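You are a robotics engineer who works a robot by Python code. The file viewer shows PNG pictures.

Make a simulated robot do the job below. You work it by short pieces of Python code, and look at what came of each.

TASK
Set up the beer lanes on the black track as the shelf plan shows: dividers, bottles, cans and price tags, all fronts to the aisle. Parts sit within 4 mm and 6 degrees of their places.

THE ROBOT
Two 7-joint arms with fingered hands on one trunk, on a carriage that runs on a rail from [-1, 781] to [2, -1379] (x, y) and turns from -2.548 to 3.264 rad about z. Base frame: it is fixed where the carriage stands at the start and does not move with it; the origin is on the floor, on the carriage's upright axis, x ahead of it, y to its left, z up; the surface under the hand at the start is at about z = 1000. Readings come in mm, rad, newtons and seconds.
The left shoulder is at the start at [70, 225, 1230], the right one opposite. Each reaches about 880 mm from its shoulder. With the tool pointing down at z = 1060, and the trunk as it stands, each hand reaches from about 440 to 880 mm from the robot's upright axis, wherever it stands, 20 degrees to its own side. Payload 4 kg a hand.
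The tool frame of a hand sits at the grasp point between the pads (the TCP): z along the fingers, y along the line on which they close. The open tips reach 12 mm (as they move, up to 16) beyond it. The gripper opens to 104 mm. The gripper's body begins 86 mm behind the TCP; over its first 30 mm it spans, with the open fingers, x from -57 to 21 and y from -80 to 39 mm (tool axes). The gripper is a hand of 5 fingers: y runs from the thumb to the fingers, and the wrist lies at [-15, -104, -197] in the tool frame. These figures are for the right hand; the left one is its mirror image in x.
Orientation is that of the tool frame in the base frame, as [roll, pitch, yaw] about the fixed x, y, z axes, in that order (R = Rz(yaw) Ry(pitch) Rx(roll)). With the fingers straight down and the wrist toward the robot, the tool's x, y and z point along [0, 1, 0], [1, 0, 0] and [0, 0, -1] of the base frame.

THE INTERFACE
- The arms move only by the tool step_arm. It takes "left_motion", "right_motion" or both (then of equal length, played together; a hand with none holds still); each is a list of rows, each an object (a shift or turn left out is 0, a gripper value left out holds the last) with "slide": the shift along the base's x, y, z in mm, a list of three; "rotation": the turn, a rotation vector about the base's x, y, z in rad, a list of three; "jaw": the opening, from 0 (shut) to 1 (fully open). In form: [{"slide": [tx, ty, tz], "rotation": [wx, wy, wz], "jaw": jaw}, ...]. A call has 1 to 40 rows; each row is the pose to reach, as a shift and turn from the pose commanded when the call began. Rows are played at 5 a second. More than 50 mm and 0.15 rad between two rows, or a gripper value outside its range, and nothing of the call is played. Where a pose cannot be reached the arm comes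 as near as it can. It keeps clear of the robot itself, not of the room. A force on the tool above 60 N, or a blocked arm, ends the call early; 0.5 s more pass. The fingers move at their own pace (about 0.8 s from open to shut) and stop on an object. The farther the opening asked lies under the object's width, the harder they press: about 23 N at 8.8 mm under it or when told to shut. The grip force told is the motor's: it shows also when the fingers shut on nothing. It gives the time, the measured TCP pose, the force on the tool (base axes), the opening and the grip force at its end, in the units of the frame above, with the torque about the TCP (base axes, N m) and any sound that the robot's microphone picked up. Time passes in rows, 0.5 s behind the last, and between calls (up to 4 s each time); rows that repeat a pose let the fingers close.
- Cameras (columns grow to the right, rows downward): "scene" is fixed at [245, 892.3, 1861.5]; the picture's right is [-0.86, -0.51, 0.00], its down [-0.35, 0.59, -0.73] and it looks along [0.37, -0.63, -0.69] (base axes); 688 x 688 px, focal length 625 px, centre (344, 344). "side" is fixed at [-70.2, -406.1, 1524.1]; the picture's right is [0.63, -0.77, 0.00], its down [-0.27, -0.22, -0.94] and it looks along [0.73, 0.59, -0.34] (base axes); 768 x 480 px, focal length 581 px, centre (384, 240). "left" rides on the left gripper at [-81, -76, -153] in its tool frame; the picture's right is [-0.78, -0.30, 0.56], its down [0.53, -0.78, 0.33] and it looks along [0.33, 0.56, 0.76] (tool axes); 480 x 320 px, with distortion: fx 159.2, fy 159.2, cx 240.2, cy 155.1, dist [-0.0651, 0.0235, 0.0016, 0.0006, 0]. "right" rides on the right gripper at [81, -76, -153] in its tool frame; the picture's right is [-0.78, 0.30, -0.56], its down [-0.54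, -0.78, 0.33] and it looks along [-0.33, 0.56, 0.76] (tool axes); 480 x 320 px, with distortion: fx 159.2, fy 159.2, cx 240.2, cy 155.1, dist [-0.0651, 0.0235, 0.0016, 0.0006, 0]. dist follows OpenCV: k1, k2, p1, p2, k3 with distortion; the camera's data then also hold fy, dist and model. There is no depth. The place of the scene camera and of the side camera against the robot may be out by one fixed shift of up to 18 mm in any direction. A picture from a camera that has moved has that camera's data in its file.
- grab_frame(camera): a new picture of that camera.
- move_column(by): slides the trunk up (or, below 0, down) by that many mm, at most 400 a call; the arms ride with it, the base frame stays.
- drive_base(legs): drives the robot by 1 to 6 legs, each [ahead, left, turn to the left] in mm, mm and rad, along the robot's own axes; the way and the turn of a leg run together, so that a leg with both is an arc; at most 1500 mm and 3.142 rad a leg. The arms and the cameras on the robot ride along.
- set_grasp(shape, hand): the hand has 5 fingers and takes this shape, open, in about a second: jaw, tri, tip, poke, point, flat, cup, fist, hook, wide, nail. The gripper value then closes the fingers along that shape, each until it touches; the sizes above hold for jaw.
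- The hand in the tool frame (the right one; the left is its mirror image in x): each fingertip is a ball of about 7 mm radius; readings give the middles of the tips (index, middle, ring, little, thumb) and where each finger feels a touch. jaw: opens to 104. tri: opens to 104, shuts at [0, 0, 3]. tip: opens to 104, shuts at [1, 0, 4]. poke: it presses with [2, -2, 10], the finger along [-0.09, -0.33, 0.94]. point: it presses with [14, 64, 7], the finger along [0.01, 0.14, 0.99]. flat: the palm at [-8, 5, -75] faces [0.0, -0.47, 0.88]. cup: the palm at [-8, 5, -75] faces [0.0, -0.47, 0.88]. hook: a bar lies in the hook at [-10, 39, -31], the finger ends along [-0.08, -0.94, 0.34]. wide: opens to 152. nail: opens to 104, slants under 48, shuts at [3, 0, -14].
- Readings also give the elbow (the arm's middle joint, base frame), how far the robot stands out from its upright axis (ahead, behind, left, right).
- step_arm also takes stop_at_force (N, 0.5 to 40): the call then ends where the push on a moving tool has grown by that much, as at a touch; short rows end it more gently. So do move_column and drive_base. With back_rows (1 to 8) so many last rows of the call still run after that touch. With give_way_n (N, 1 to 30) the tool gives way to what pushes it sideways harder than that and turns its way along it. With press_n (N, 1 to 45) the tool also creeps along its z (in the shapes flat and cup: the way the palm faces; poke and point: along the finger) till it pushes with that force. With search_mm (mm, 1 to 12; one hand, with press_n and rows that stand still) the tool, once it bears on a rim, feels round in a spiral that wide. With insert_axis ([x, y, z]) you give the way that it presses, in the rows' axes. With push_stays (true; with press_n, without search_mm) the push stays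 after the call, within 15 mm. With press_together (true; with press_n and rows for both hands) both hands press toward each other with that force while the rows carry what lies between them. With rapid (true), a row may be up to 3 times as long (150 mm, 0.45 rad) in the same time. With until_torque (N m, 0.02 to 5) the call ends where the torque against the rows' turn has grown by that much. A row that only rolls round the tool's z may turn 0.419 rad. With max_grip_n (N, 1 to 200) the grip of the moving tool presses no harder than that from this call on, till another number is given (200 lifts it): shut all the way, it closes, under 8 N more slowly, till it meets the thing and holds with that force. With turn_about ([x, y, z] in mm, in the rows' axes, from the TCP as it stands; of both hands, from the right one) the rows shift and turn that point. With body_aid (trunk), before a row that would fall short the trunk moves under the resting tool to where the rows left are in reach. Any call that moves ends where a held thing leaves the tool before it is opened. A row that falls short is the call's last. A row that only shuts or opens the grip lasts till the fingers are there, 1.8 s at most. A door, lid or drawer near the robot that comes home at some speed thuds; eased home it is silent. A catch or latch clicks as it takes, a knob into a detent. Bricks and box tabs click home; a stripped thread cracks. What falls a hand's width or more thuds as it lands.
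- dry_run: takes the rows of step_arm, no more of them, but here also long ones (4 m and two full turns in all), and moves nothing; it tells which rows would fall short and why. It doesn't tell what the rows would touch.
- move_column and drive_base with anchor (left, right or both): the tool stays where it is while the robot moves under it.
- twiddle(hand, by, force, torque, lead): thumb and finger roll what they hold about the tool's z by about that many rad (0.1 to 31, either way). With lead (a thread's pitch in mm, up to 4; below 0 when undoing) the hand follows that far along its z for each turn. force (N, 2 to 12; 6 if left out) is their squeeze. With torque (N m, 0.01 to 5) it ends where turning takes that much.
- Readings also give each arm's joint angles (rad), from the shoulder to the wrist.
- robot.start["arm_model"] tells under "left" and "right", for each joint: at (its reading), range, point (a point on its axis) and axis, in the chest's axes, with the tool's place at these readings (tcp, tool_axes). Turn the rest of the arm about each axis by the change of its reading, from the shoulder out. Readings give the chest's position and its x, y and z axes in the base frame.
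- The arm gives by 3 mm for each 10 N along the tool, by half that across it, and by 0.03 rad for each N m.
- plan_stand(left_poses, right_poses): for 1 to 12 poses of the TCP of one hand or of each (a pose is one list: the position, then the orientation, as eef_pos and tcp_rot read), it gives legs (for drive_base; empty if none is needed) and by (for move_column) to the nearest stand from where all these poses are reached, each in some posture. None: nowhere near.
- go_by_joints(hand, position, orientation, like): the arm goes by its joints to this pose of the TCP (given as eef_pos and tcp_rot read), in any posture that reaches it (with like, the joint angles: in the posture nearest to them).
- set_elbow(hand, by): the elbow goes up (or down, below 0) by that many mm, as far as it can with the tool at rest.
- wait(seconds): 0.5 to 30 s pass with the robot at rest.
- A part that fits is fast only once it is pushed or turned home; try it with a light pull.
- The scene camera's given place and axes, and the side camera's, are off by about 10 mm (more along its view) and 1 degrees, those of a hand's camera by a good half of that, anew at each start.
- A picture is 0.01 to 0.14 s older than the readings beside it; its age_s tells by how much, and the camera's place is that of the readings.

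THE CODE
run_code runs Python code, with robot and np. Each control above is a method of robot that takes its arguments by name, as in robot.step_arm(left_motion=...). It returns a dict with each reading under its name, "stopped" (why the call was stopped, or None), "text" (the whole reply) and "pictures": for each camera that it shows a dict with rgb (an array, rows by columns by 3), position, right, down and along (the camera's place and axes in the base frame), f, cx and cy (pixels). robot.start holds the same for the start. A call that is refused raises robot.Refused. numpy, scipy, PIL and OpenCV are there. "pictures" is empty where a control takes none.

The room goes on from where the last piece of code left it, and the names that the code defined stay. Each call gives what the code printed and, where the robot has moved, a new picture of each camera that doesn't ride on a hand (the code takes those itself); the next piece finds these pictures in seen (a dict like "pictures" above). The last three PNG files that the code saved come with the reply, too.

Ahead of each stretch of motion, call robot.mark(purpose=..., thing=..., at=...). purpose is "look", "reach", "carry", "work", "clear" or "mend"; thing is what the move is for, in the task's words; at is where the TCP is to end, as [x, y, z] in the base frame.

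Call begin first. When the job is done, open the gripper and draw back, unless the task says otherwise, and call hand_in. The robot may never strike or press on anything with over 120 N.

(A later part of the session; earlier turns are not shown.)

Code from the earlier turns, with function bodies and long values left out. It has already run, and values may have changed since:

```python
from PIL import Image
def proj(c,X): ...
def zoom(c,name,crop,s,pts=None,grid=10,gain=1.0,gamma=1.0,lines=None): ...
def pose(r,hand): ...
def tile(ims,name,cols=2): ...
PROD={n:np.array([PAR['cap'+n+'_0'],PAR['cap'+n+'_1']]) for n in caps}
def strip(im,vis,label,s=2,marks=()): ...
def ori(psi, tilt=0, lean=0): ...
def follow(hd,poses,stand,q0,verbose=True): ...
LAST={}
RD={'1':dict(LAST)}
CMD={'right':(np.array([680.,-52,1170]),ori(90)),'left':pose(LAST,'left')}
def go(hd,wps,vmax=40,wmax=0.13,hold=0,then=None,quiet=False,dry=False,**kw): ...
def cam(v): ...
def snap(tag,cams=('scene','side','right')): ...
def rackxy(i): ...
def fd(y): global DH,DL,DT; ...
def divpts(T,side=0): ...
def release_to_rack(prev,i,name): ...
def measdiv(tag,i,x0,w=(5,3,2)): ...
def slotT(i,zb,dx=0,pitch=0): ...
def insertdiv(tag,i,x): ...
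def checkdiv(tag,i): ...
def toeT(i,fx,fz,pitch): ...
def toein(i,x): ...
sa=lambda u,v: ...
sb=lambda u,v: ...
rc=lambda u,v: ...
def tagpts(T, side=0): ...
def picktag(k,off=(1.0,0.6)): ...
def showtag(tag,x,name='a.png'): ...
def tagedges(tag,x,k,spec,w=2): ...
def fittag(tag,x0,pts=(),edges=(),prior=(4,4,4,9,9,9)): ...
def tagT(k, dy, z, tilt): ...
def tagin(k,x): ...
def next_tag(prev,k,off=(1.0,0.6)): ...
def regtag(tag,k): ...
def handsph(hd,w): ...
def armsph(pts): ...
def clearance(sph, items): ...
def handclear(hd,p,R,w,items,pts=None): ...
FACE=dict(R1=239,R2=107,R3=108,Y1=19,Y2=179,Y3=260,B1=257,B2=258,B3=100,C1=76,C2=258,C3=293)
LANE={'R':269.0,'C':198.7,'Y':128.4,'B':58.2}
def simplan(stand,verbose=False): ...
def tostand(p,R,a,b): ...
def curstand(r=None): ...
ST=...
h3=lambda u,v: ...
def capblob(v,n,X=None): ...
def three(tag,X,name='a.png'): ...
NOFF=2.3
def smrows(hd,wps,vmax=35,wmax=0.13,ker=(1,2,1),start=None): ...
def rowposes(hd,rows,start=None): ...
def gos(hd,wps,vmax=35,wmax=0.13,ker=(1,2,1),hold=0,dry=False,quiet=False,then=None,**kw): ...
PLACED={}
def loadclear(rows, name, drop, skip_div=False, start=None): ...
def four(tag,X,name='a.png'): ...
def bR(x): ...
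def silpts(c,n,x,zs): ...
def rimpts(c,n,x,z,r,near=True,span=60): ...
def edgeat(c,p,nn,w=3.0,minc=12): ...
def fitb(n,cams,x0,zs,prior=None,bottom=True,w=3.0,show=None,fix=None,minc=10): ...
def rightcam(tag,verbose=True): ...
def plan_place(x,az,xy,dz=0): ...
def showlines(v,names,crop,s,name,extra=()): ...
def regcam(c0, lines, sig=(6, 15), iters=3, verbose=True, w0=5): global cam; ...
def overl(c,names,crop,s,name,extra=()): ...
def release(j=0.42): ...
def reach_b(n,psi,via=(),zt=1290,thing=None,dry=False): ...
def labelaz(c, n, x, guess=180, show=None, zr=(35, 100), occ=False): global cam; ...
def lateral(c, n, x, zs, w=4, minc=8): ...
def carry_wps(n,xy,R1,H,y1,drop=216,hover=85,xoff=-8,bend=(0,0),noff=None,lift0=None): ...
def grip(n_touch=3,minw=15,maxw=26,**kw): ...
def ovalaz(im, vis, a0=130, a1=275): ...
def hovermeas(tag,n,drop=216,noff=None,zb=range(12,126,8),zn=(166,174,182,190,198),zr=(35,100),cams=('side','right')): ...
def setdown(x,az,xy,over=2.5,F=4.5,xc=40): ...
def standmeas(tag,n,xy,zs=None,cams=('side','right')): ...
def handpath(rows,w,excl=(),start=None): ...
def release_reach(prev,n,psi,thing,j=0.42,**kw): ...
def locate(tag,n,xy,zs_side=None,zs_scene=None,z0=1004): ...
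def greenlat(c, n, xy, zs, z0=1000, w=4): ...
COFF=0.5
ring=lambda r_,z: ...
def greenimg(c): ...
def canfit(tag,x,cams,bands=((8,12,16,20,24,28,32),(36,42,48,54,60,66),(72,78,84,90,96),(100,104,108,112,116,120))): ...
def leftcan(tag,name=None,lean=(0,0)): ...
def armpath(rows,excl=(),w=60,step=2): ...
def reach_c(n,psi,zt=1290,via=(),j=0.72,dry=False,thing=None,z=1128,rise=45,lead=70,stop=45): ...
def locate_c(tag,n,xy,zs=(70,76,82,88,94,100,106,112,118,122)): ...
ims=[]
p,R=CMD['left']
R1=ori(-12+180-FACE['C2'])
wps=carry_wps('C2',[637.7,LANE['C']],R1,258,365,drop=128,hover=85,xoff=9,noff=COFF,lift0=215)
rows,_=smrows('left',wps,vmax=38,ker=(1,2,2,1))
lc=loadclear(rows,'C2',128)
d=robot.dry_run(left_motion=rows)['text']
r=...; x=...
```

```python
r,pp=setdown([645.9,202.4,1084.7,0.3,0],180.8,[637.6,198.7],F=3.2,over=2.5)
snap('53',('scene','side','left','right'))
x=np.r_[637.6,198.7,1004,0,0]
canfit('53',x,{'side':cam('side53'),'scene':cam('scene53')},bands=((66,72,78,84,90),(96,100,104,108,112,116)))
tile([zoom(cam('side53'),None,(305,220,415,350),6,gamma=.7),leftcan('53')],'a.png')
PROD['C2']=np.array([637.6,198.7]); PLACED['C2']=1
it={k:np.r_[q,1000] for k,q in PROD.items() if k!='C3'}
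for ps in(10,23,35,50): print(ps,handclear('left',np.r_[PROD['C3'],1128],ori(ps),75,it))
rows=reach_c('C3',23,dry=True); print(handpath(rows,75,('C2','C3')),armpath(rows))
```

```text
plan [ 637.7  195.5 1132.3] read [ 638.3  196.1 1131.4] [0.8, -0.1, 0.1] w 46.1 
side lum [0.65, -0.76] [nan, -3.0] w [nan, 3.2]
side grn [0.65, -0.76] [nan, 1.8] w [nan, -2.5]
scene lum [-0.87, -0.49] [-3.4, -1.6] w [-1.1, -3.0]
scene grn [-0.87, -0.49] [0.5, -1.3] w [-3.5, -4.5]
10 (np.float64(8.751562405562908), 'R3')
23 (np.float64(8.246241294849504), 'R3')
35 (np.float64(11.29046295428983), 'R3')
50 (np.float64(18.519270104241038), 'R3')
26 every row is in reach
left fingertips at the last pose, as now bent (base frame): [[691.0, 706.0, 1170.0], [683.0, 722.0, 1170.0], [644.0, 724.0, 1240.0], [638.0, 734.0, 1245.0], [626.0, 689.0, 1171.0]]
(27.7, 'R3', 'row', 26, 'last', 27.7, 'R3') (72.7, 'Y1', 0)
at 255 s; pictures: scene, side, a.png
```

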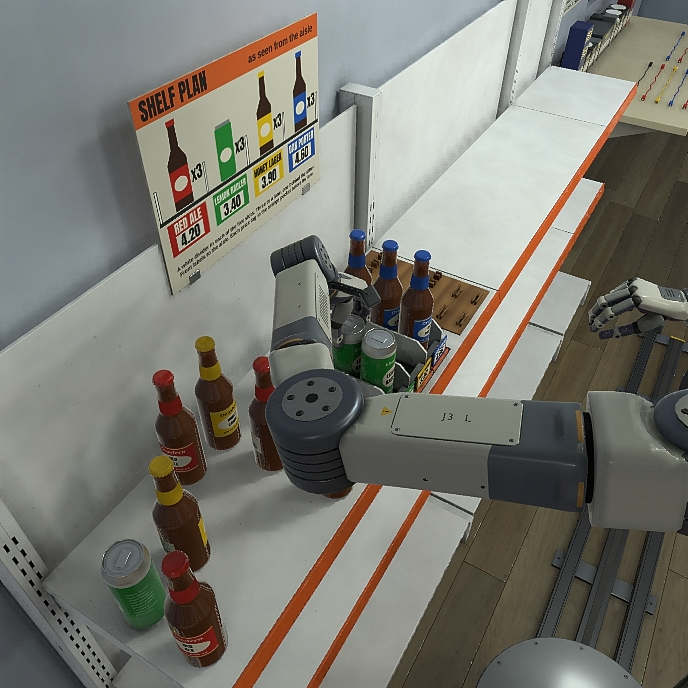

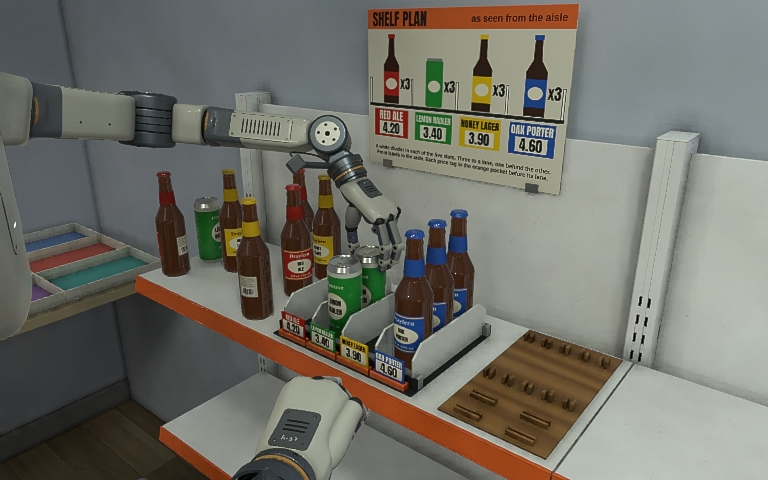

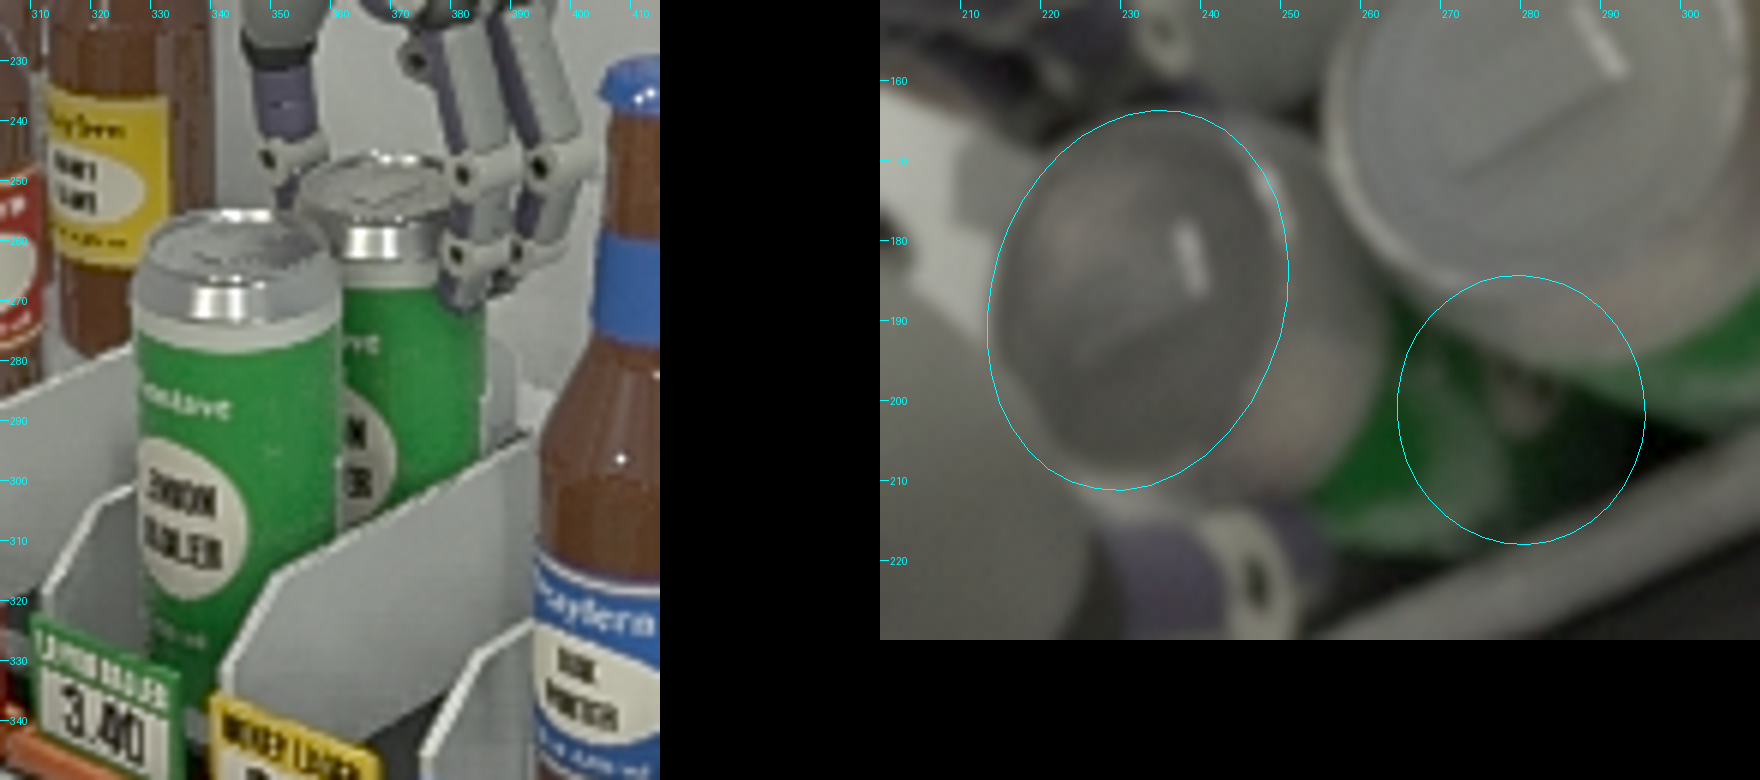

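```python
it2={k:np.r_[q,1004 if k in PLACED else 1000] for k,q in PROD.items() if k!='C3'}
for ps in range(30,75,5):
    a=handclear('left',np.r_[PROD['C3'],1128],ori(ps),75,it2); b=handclear('left',np.r_[698.7,198.7,1132],ori(ps-113),75,it2)
    print(ps,round(a[0],1),a[1],round(b[0],1),b[1])
rows=reach_c('C3',52,dry=True); print(handpath(rows,75,('C2','C3')),armpath(rows))
o=follow('left',[(np.r_[PROD['C3'],1290],ori(52)),(np.r_[PROD['C3'],1128],ori(52)),(np.r_[PROD['C3'],1385],ori(52)),([690,360,1385],ori(-30)),([706,199,1213],ori(-61))],ST,LAST['left_joint angles'])
x=locate_c('52','C3',PROD['C3'],zs=(40,50,60,70,76,82,88,94,100,106,112,118))
```

```text
30 9.6 R3 32.9 C2
35 11.3 R3 29.7 C2
40 13.5 R3 26.5 C2
45 16.2 R3 23.1 C2
50 18.5 R3 19.7 C2
55 19.4 R3 16.3 C2
60 20.1 Y3 12.7 C2
65 17.0 Y3 9.1 C2
70 14.3 Y3 5.2 C2
29 every row is in reach
left fingertips at the last pose, as now bent (base frame): [[685.0, 721.0, 1170.0], [670.0, 732.0, 1170.0], [635.0, 714.0, 1240.0], [625.0, 721.0, 1245.0], [637.0, 675.0, 1171.0]]
(33.7, 'Y3', 'row', 29, 'last', 33.7, 'Y3') (72.8, 'Y1', 0)
[ 657.4  701.3 1290. ] err 0 0.00 [ 1.37  1.51 -1.2   1.67  0.94 -1.61  1.34] elbow [ 295.  762. 1432.] wrist [ 581.  628. 1487.]
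[ 657.4  701.3 1128. ] err 0 0.00 [ 1.08  1.48 -1.36  1.63  0.84 -1.26  1.61] elbow [ 301.  758. 1413.] wrist [ 581.  628. 1325.]
[ 657.4  701.3 1385. ] err 0 0.00 [ 1.5   1.42 -1.04  1.58  0.9  -1.85  1.16] elbow [ 321.  748. 1438.] wrist [ 581.  628. 1582.]
[ 690.  360. 1385.] err 0 0.00 [ 1.63  1.01 -1.21  1.6   1.36 -1.39  0.4 ] elbow [ 422.  652. 1452.] wrist [ 607.  425. 1582.]
[ 706.  199. 1213.] err 0 0.00 [ 1.35  0.66 -1.27  1.3   1.44 -1.04 -0.13] elbow [ 467.  545. 1378.] wrist [ 668.  298. 1410.]
C3 [659.7 700.5] w 1.6 -1.0 | C3 [655.3 701.6] w -4.5 -1.2 |
at 255 s; pictures: scene, side
```

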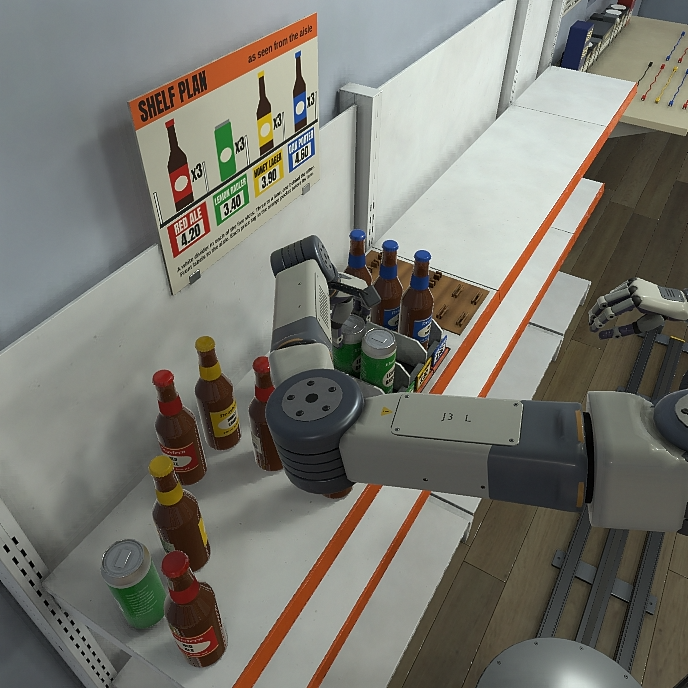

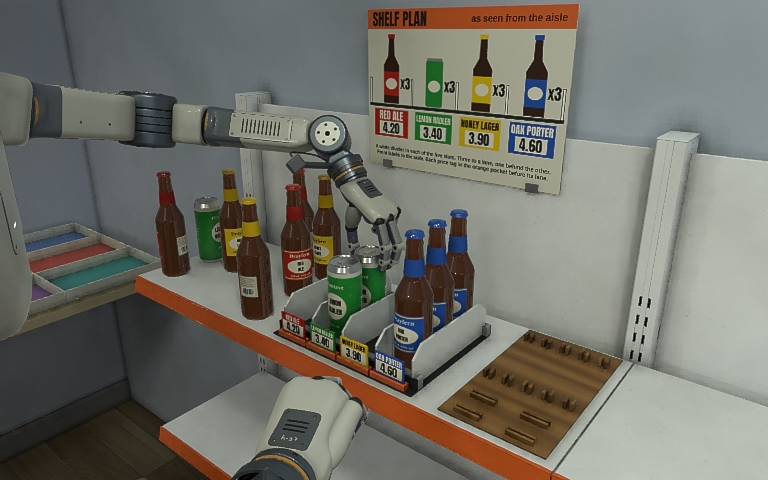

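```python
CMD['left']=(CMD['left'][0]+[1.0,1.2,0],CMD['left'][1])
robot.mark(purpose='clear',thing='second Lemon Radler can',at=(CMD['left'][0]+[0,0,45]).tolist())
r=release(.72); print('open',r['left_width'],r['left_contact_force']); assert r['left_width']>70 and r['stopped'] is None
r=reach_c('C3',52,thing='third Lemon Radler can')
snap('54',('scene','side','left','right'))
def leftcan2(tag,dz):
    c=cam('left'+tag); p,R=pose(RD[tag],'left'); sh=np.array([235.2,186.5])-proj(c,p+R@[0,2.3,-8])[0]
    a=np.radians(np.arange(0,361,10)); ring=lambda r_,z:proj(c,p+np.c_[r_*np.cos(a),.5+r_*np.sin(a),z+0*a]@R.T)+sh
    return zoom(c,None,(210,155,320,235),8,lines=[ring(26,-17+dz),ring(29,123+dz)],gamma=.7)
tile([leftcan2('50',45),leftcan2('54',45),zoom(cam('side54'),None,(120,80,290,280),3.2,gamma=.7),zoom(cam('scene54'),None,(60,470,240,670),3.2,gamma=.7)],'a.png')
Image.fromarray(cam('left54')['rgb']).resize((1440,960),Image.BICUBIC).save('c.png')
```

```text
open 77.1 [0.6, -0.5, 0.6]
t=262.6 stopped=None
 left p=[ 657.5  701.1 1173.2] yaw/rx/ry=[51.9 -0.2 -0.3] F=[0.8, 0.0, -0.5] T=[0.0, 0.0, 0.02] w=77.1 g=0.1 q=[ 1.32  1.51 -1.47  1.67  0.89 -1.35  1.54]
 left joints allow a turn about the tool's z of: [2.793, -2.094]
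at 263 s; pictures: scene, side, a.png, c.png
```

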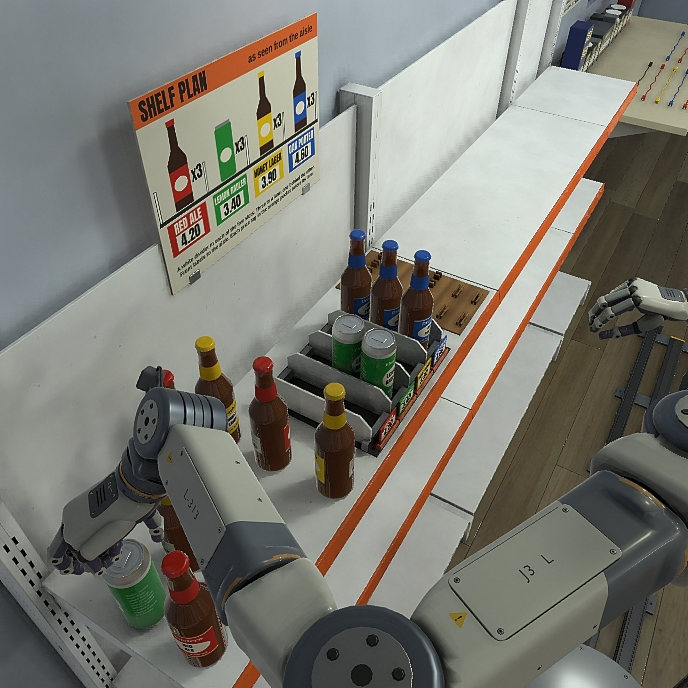

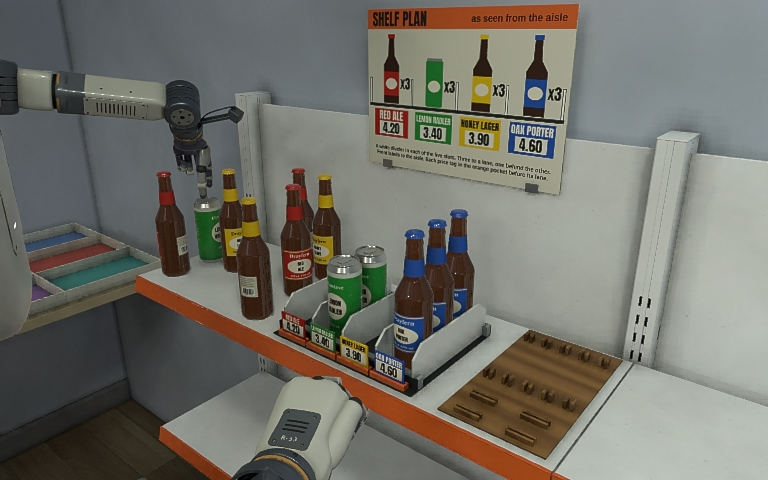

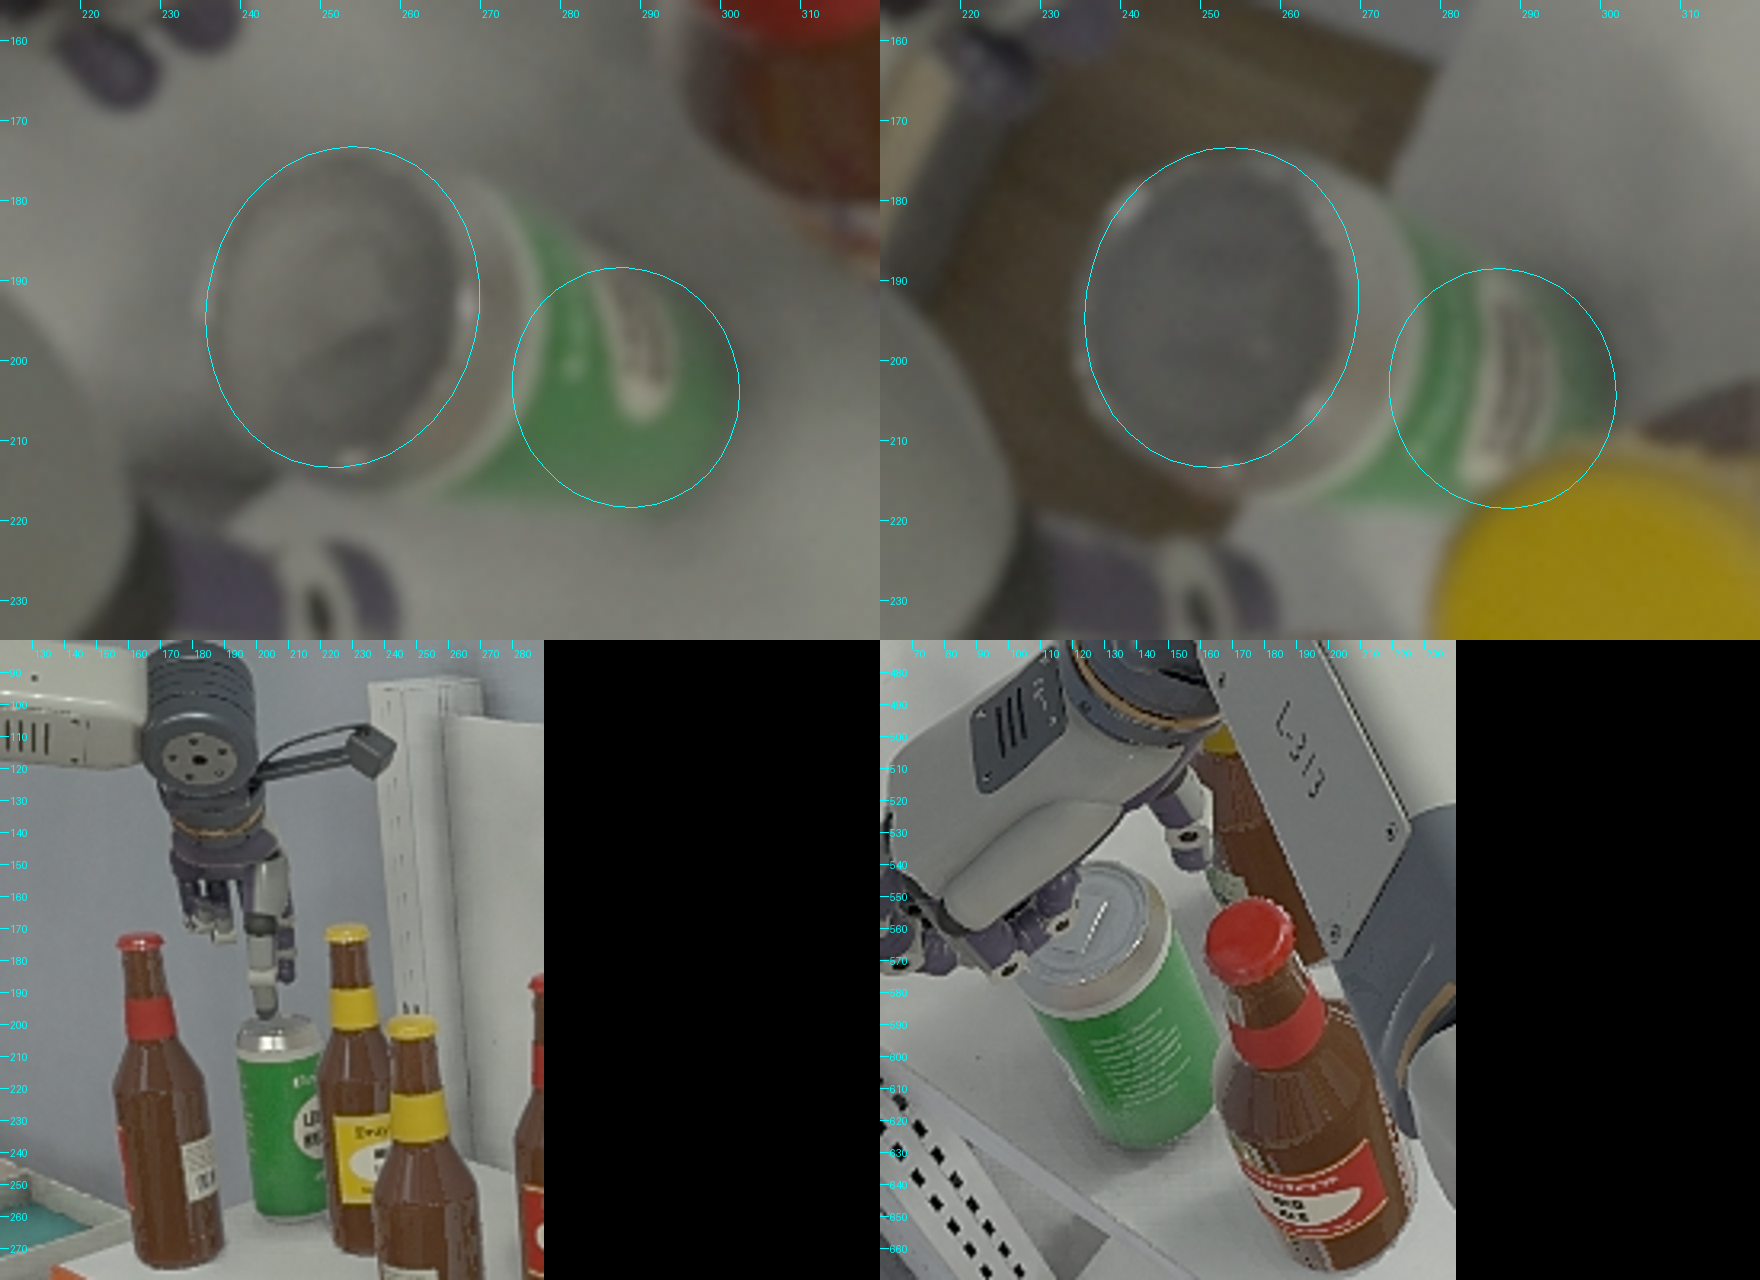

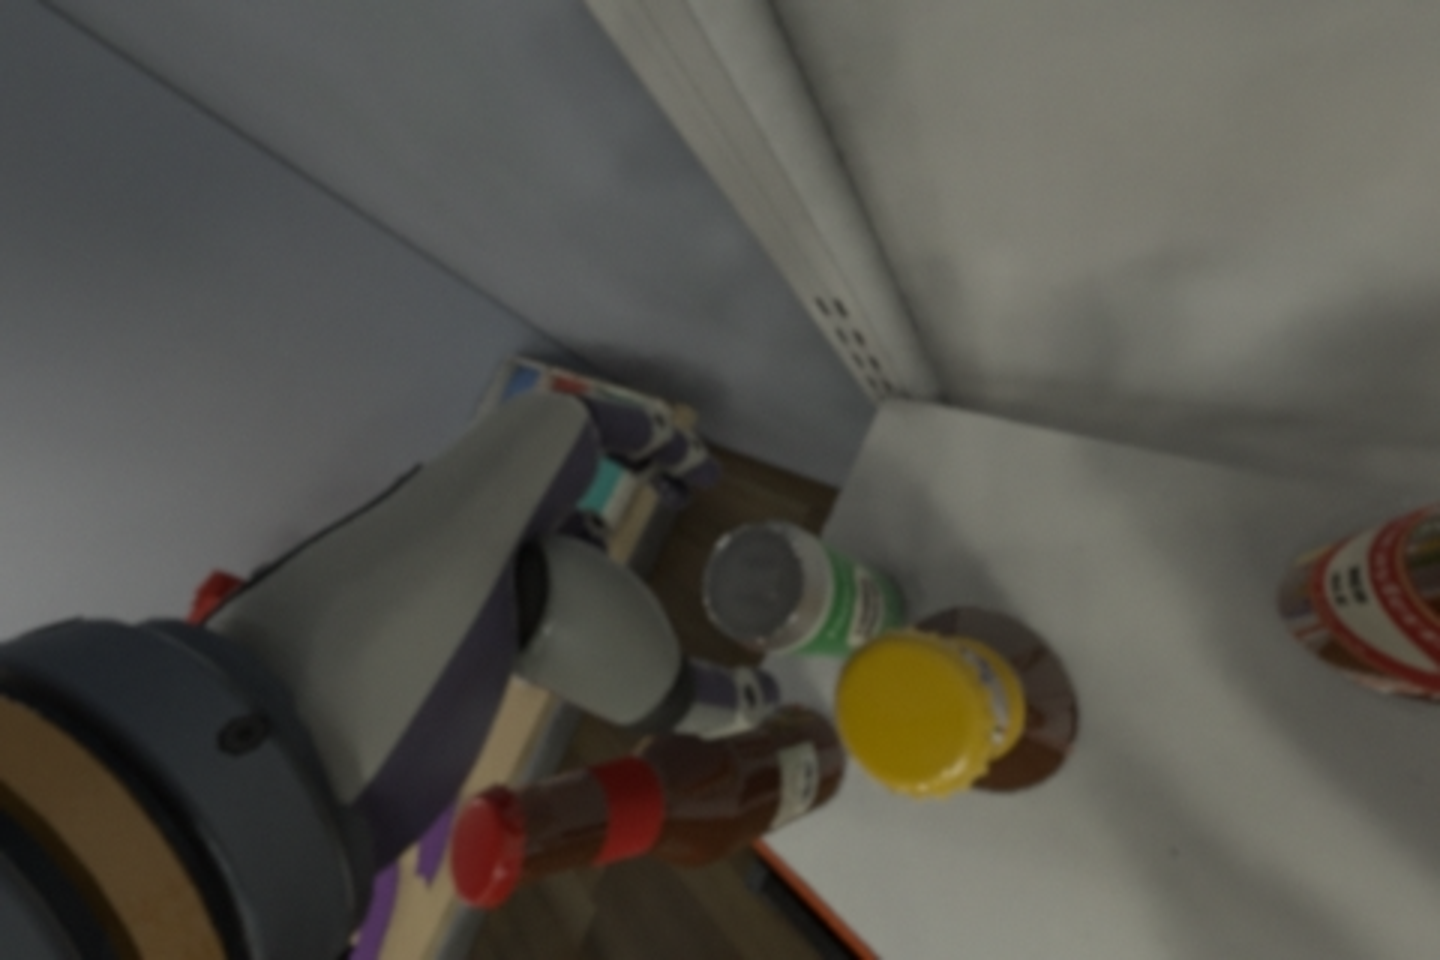

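```python
def toprings(tag,names,name='b.png'):
    ims=[]
    for k in('scene','side'):
        c=cam(k+tag); a=np.radians(np.arange(0,361,10)); L=[]
        for n in names:
            q=PROD[n]; L+=[proj(c,np.c_[q[0]+rr*np.cos(a),q[1]+rr*np.sin(a),z+0*a]) for rr,z in((26,1149),)]
            U=proj(c,silpts(c,n,np.r_[q,1004,0,0],[60,134])[0]); L+=[U[::2],U[1::2]]
        u=proj(c,np.r_[637,199,1120])[0].astype(int); ims.append(zoom(c,None,(u[0]-55,u[1]-40,u[0]+55,u[1]+45),8,lines=L,gamma=.7))
    tile(ims,name,2)
toprings('54',('C1','C2')); locate_c('54','C2',PROD['C2'],zs=(100,104,108,112,116,120,124,128,132))
p,R=CMD['left']
r=go('left',[(p-[0,0,45],R)],vmax=12,stop_at_force=4,quiet=True); print(r['stopped'],r['left_eef_pos'],r['left_contact_force'])
assert r['stopped'] is None
snap('55',('left',))
p0,R0=CMD['left']; R1=ori(52+180-FACE['C3'])
wps=carry_wps('C3',[698.5,LANE['C']],R1,256,365,drop=128,hover=85,xoff=9,noff=COFF,lift0=215)
rows,_=smrows('left',wps,vmax=40,ker=(1,2,2,1)); lc=loadclear(rows,'C3',128); hp=handpath(rows,58,('C3',)); print(lc,hp)
d=robot.dry_run(left_motion=rows)['text']; print(d[:30])
if d.startswith('every') and lc[0][1]>=8 and lc[1][1]>=14 and hp[0]>12 and grip(minw=43,maxw=62):
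    robot.mark(purpose='carry',thing='third Lemon Radler can to the back of its lane',at=[698.5,LANE['C'],1132])
    r=gos('left',wps,vmax=40,ker=(1,2,2,1),hold=1)
    x,out=hovermeas('56','C3',drop=128,noff=COFF,zb=range(10,112,6),zn=(),zr=(20,115),cams=('side','right','scene'))
    canfit('56',x,{'side':cam('side56'),'scene':cam('scene56'),'right':rightcam('56',False)})
    tile([leftcan('55'),leftcan('56')],'c.png')
```

```text
C2 [637.8 196.4] w -0.5 -2.1 | C2 [nan nan] w nan nan | 
None [656.9, 700.1, 1129.0] [0.1, -0.1, -0.1]
[('C2', 10), ('d1', 17), ('d2', 17), ('Y3', 18)] (18.6, 'R3', 'row', 0, 'last', 62.9, 'C2')
every row is in reach
left fin
grip w=50.5 g=19.2 [[-6.8, 27.5, 4.4], [7.1, 27.6, 3.8], None, None, [-0.3, -28.7, 3.1]] [0.2, 0.5, 0.0]
t=272.6 stopped=None
 left p=[ 707.4  197.8 1212.1] yaw/rx/ry=[-61.   -0.3   0.4] F=[0.4, 0.1, -3.5] T=[-0.01, 0.03, -0.02] w=46.3 g=19.8 q=[ 1.35  0.64 -1.23  1.28  1.43 -1.07 -0.13]
 left_touch: [[-7.9, 26.6, 3.5], [8.0, 27.0, 3.7], None, None, [-0.4, -28.4, 3.1]]
 left joints allow a turn about the tool's z of: [1.047, -2.618]
side dir [0.61, -0.79] low/mid/top [np.float64(-5.7), np.float64(-0.7)] width [np.float64(-0.7), np.float64(-0.9)] [(1, 5), (8, 8)]
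right dir [0.37, -0.93] low/mid/top [np.float64(3.3), np.float64(-0.0)] width [np.float64(-3.8), np.float64(-0.7)] [(8, 7), (9, 9)]
scene dir [-0.83, -0.56] low/mid/top [np.float64(nan), np.float64(nan)] width [np.float64(nan), np.float64(nan)] [(7, 0), (9, 0)]
oval (np.float64(130.0), np.float64(228.75))
side lum [0.61, -0.79] [-5.7, 1.4, -0.7, -0.7] w [-0.5, 0.5, -0.9, -0.6]
side grn [0.61, -0.79] [nan, nan, -0.6, -0.8] w [nan, nan, -1.5, -1.5]
scene lum [-0.83, -0.56] [nan, nan, nan, nan] w [nan, nan, nan, nan]
scene grn [-0.83, -0.56] [nan, -0.9, nan, nan] w [nan, 3.7, nan, nan]
right lum [0.37, -0.93] [2.2, 4.7, -0.1, -0.1] w [-2.8, -5.4, -0.7, -0.0]
right grn [0.37, -0.93] [1.3, 0.5, -0.5, 0.0] w [-4.5, -3.7, -2.5, -2.8]
at 273 s; pictures: scene, side, b.png, a.png, c.png
```

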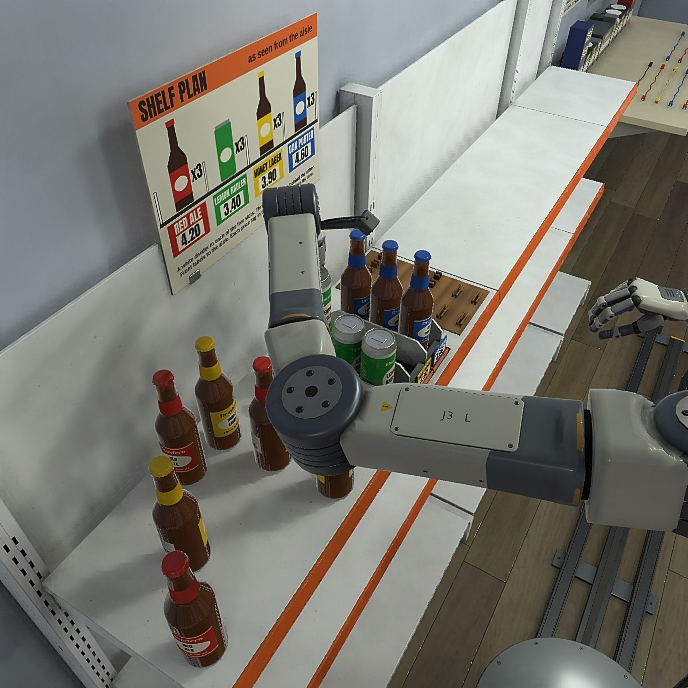

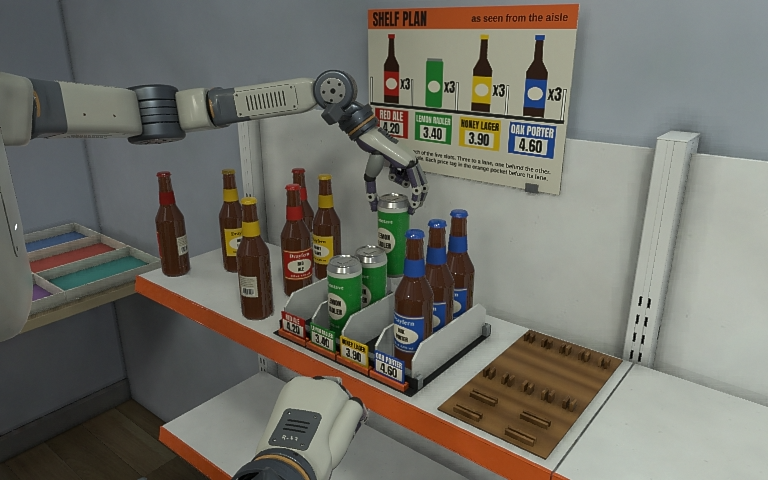

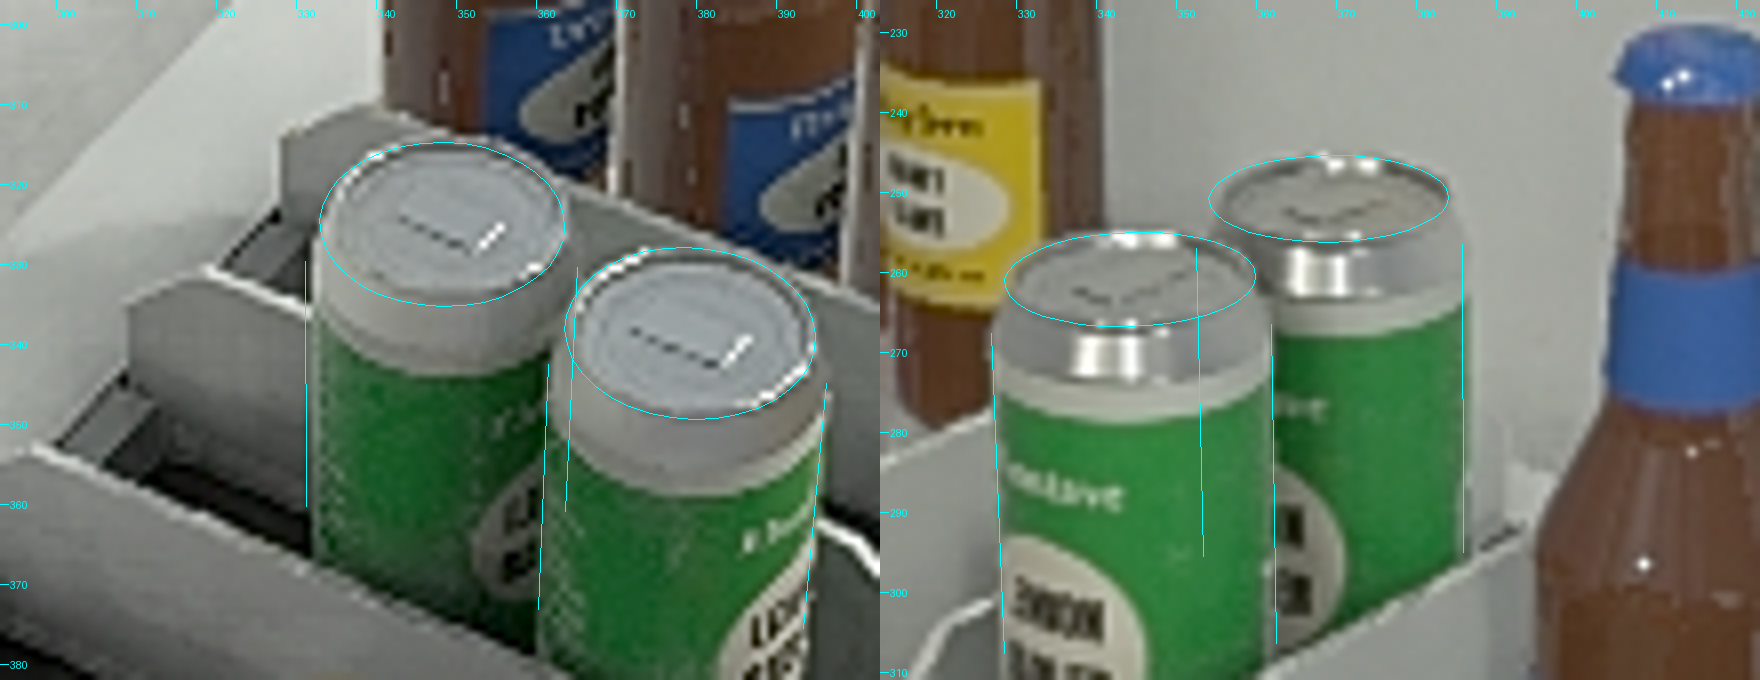

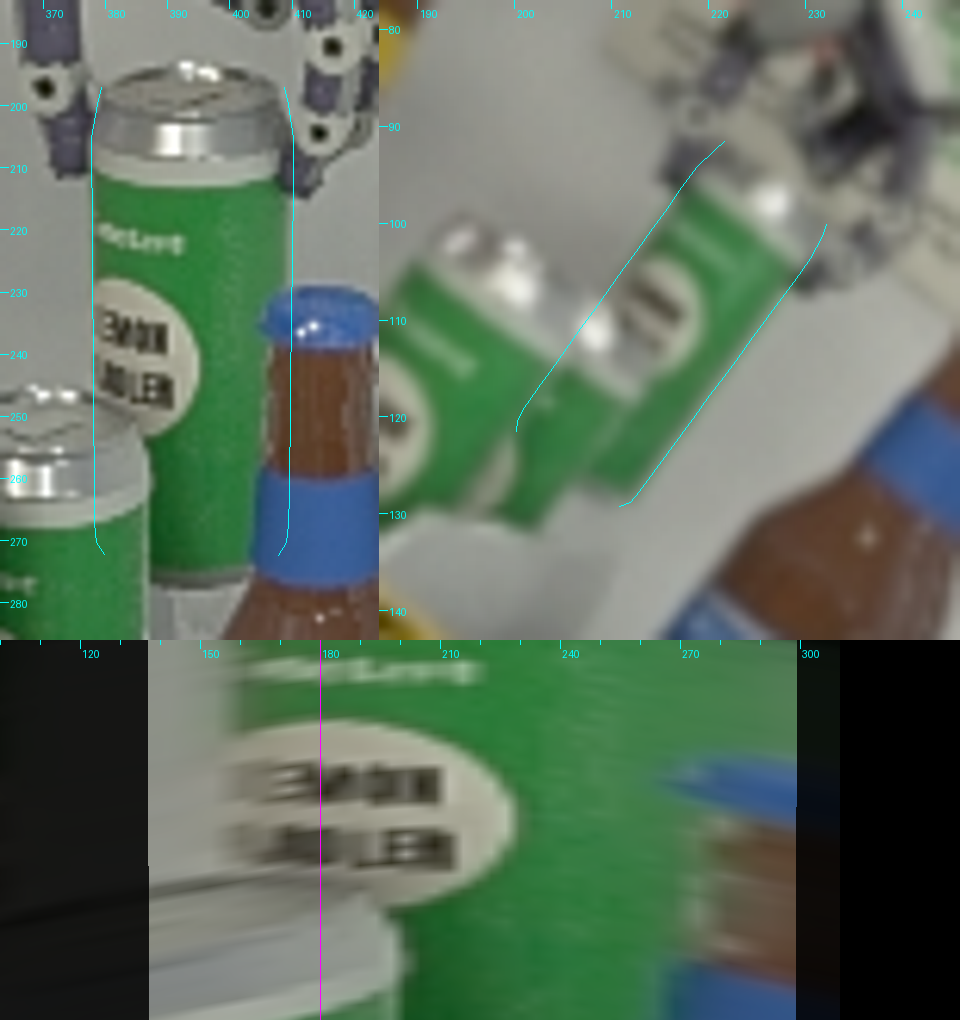

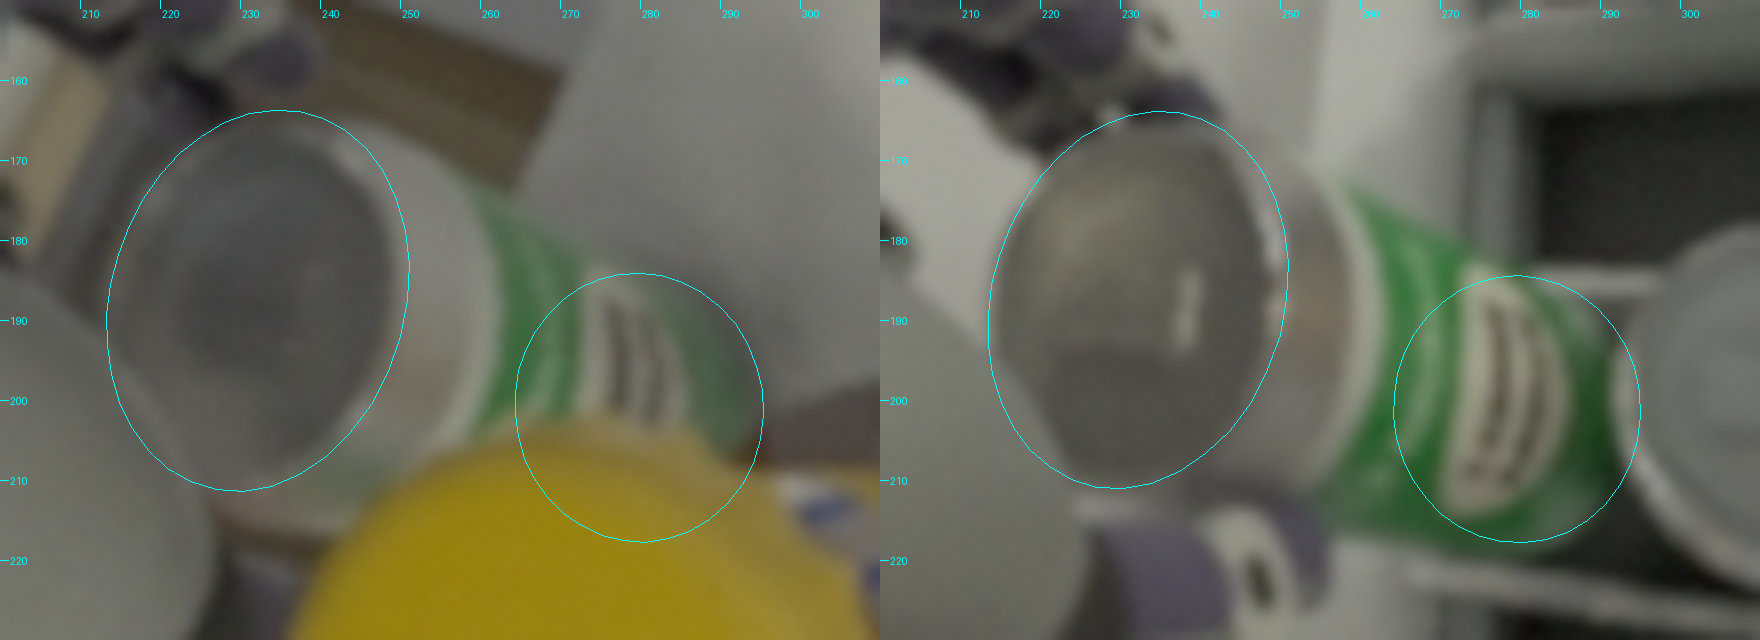

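```python
PROD['C2']=np.array([637.6,198.0])
r,pp=setdown([707.1,199.3,1084.3,0.1,0],179.6,[698.8,198.7],F=3.2,over=2.3,xc=46)
snap('57',('scene','side','left','right'))
PROD['C3']=np.array([698.8,198.7]); PLACED['C3']=1
toprings('57',('C1','C2','C3'))
def reach_b(n,psi,via=(),zt=1290,thing=None,dry=False,rise=40,lead=25,j=0.42,zl=None):
    p0,R0=CMD['left']; R=ori(psi); p=np.r_[PROD[n],1216]-R[:,1]*NOFF
    d=p[:2]-p0[:2]; d/=np.linalg.norm(d)
    wps=[(p0+[0,0,rise],R0,None,22),(np.r_[p0[:2]+d*lead,zl or zt],R0,j)]+list(via)+[(np.r_[p[:2]-d*25,zt],R),(p+[0,0,50],R,None,25),(p+[0,0,22],R,None,16),(p,R,None,12)]
    if not dry: robot.mark(purpose='reach',thing=thing,at=p.tolist())
    return gos('left',wps,vmax=45,wmax=.14,ker=(1,2,1),hold=1,dry=dry)
NOFF=1.5
rows=reach_b('Y2',-15,dry=True,rise=48,lead=45,zl=1262); print(handpath(rows,60,('C3','Y2')),armpath(rows))
```

```text
plan [ 698.7  198.5 1132.7] read [ 697.9  197.4 1133.4] [0.1, -0.4, -1.1] w 45.9 
18 every row is in reach
left fingertips at the last pose, as now bent (base frame): [[780.0, 399.0, 1213.0], [784.0, 416.0, 1213.0], [755.0, 441.0, 1282.0], [757.0, 453.0, 1287.0], [719.0, 425.0, 1214.0]]
(17.0, 'C2', 'row', 0, 'last', 39.0, 'R1') (65.2, 'Y1', 0)
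at 277 s; pictures: scene, side, b.png
```

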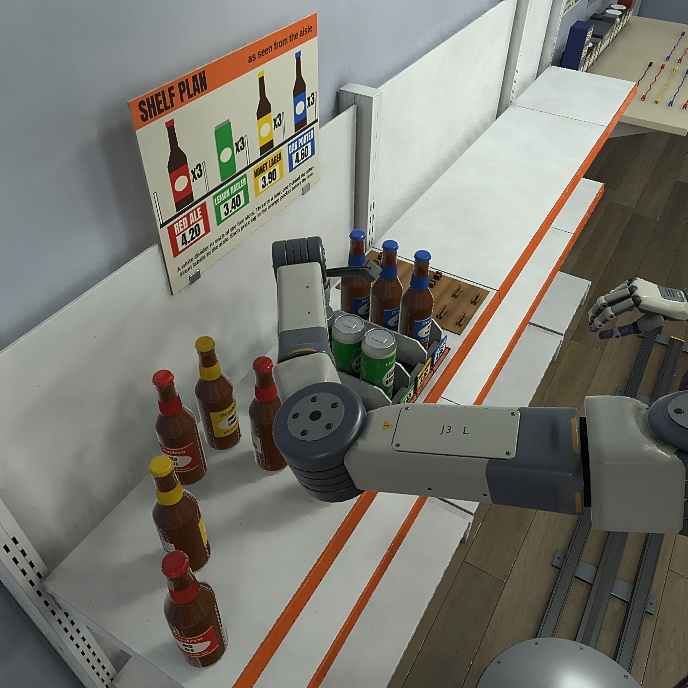

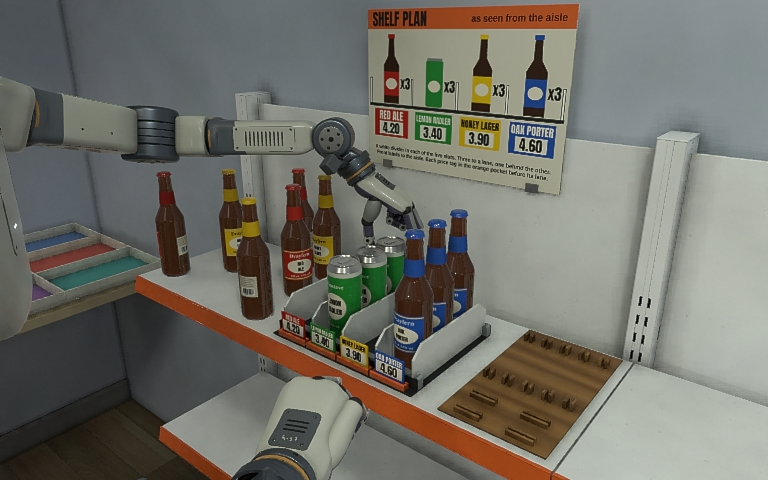

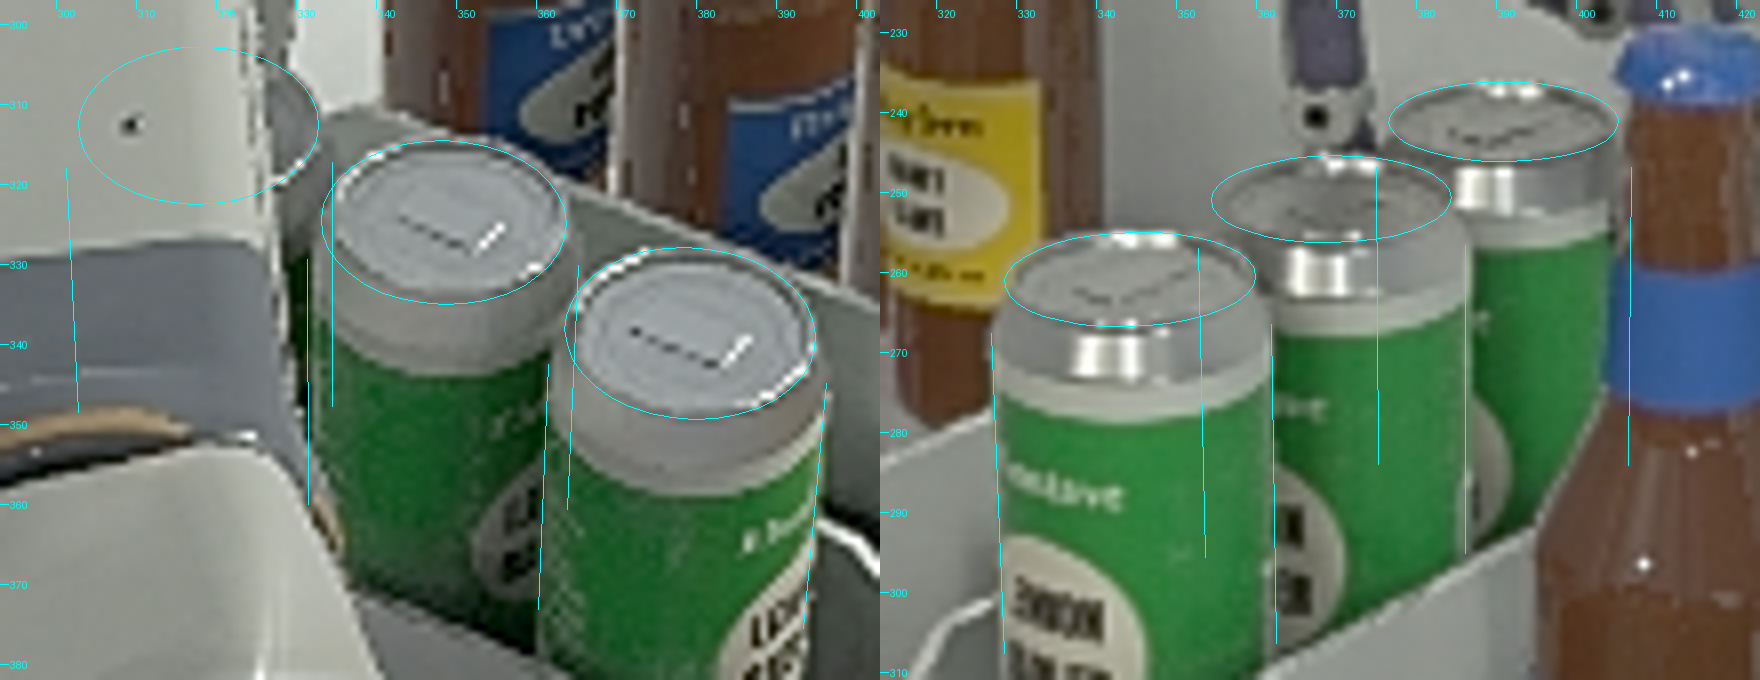

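```python
robot.mark(purpose='clear',thing='third Lemon Radler can',at=(CMD['left'][0]+[0,0,48]).tolist())
r=release(.70); print('open',r['left_width'],r['left_contact_force']); assert r['left_width']>68 and r['stopped'] is None
r=reach_b('Y2',-15,rise=48,lead=45,zl=1262,thing='first Honey Lager bottle')
snap('58',('scene','side','left','right'))
three('58',np.r_[PROD['Y2'],1216])
print(capblob('left58','Y2')[0])
toprings('58',('C1','C2','C3'))
p0,R0=CMD['left']; R1=ori(-15+180-FACE['Y2'])
t=np.r_[698.5,LANE['Y'],1216+160]-R1[:,1]*NOFF
wps=[(p0+[0,0,10],R0,None,12),(p0+[0,-4,90],R0),(p0+[-10,-50,172],R0),([725,260,1392],R1),(np.r_[t[0]+4,t[1]+45,1392],R1),(t,R1,None,22)]
rows=gos('left',wps,vmax=38,ker=(1,2,2,1),dry=True); print(loadclear(rows,'Y2',216),handpath(rows,20,('Y2',)))
```

```text
open 75.0 [0.0, 0.5, -0.1]
t=282.5 stopped=None
 left p=[ 752.2  415.9 1218. ] yaw/rx/ry=[-15.2  -0.4   0. ] F=[0.0, 0.2, 0.4] T=[-0.02, 0.03, 0.01] w=42.3 g=0.1 q=[ 1.29  1.03 -1.22  1.48  1.1  -1.1   0.56]
 left joints allow a turn about the tool's z of: [1.571, -2.269]
[235.9 189.4]
16 every row is in reach
left fingertips at the last pose, as now bent (base frame): [[723.0, 114.0, 1373.0], [727.0, 130.0, 1373.0], [696.0, 155.0, 1432.0], [698.0, 166.0, 1439.0], [669.0, 135.0, 1374.0]]
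[('C3', 16), ('B1', 19), ('R2', 23), ('C2', 27)] (39.7, 'R2', 'row', 0, 'last', 105.7, 'wall')
at 282 s; pictures: scene, side, a.png, b.png
```

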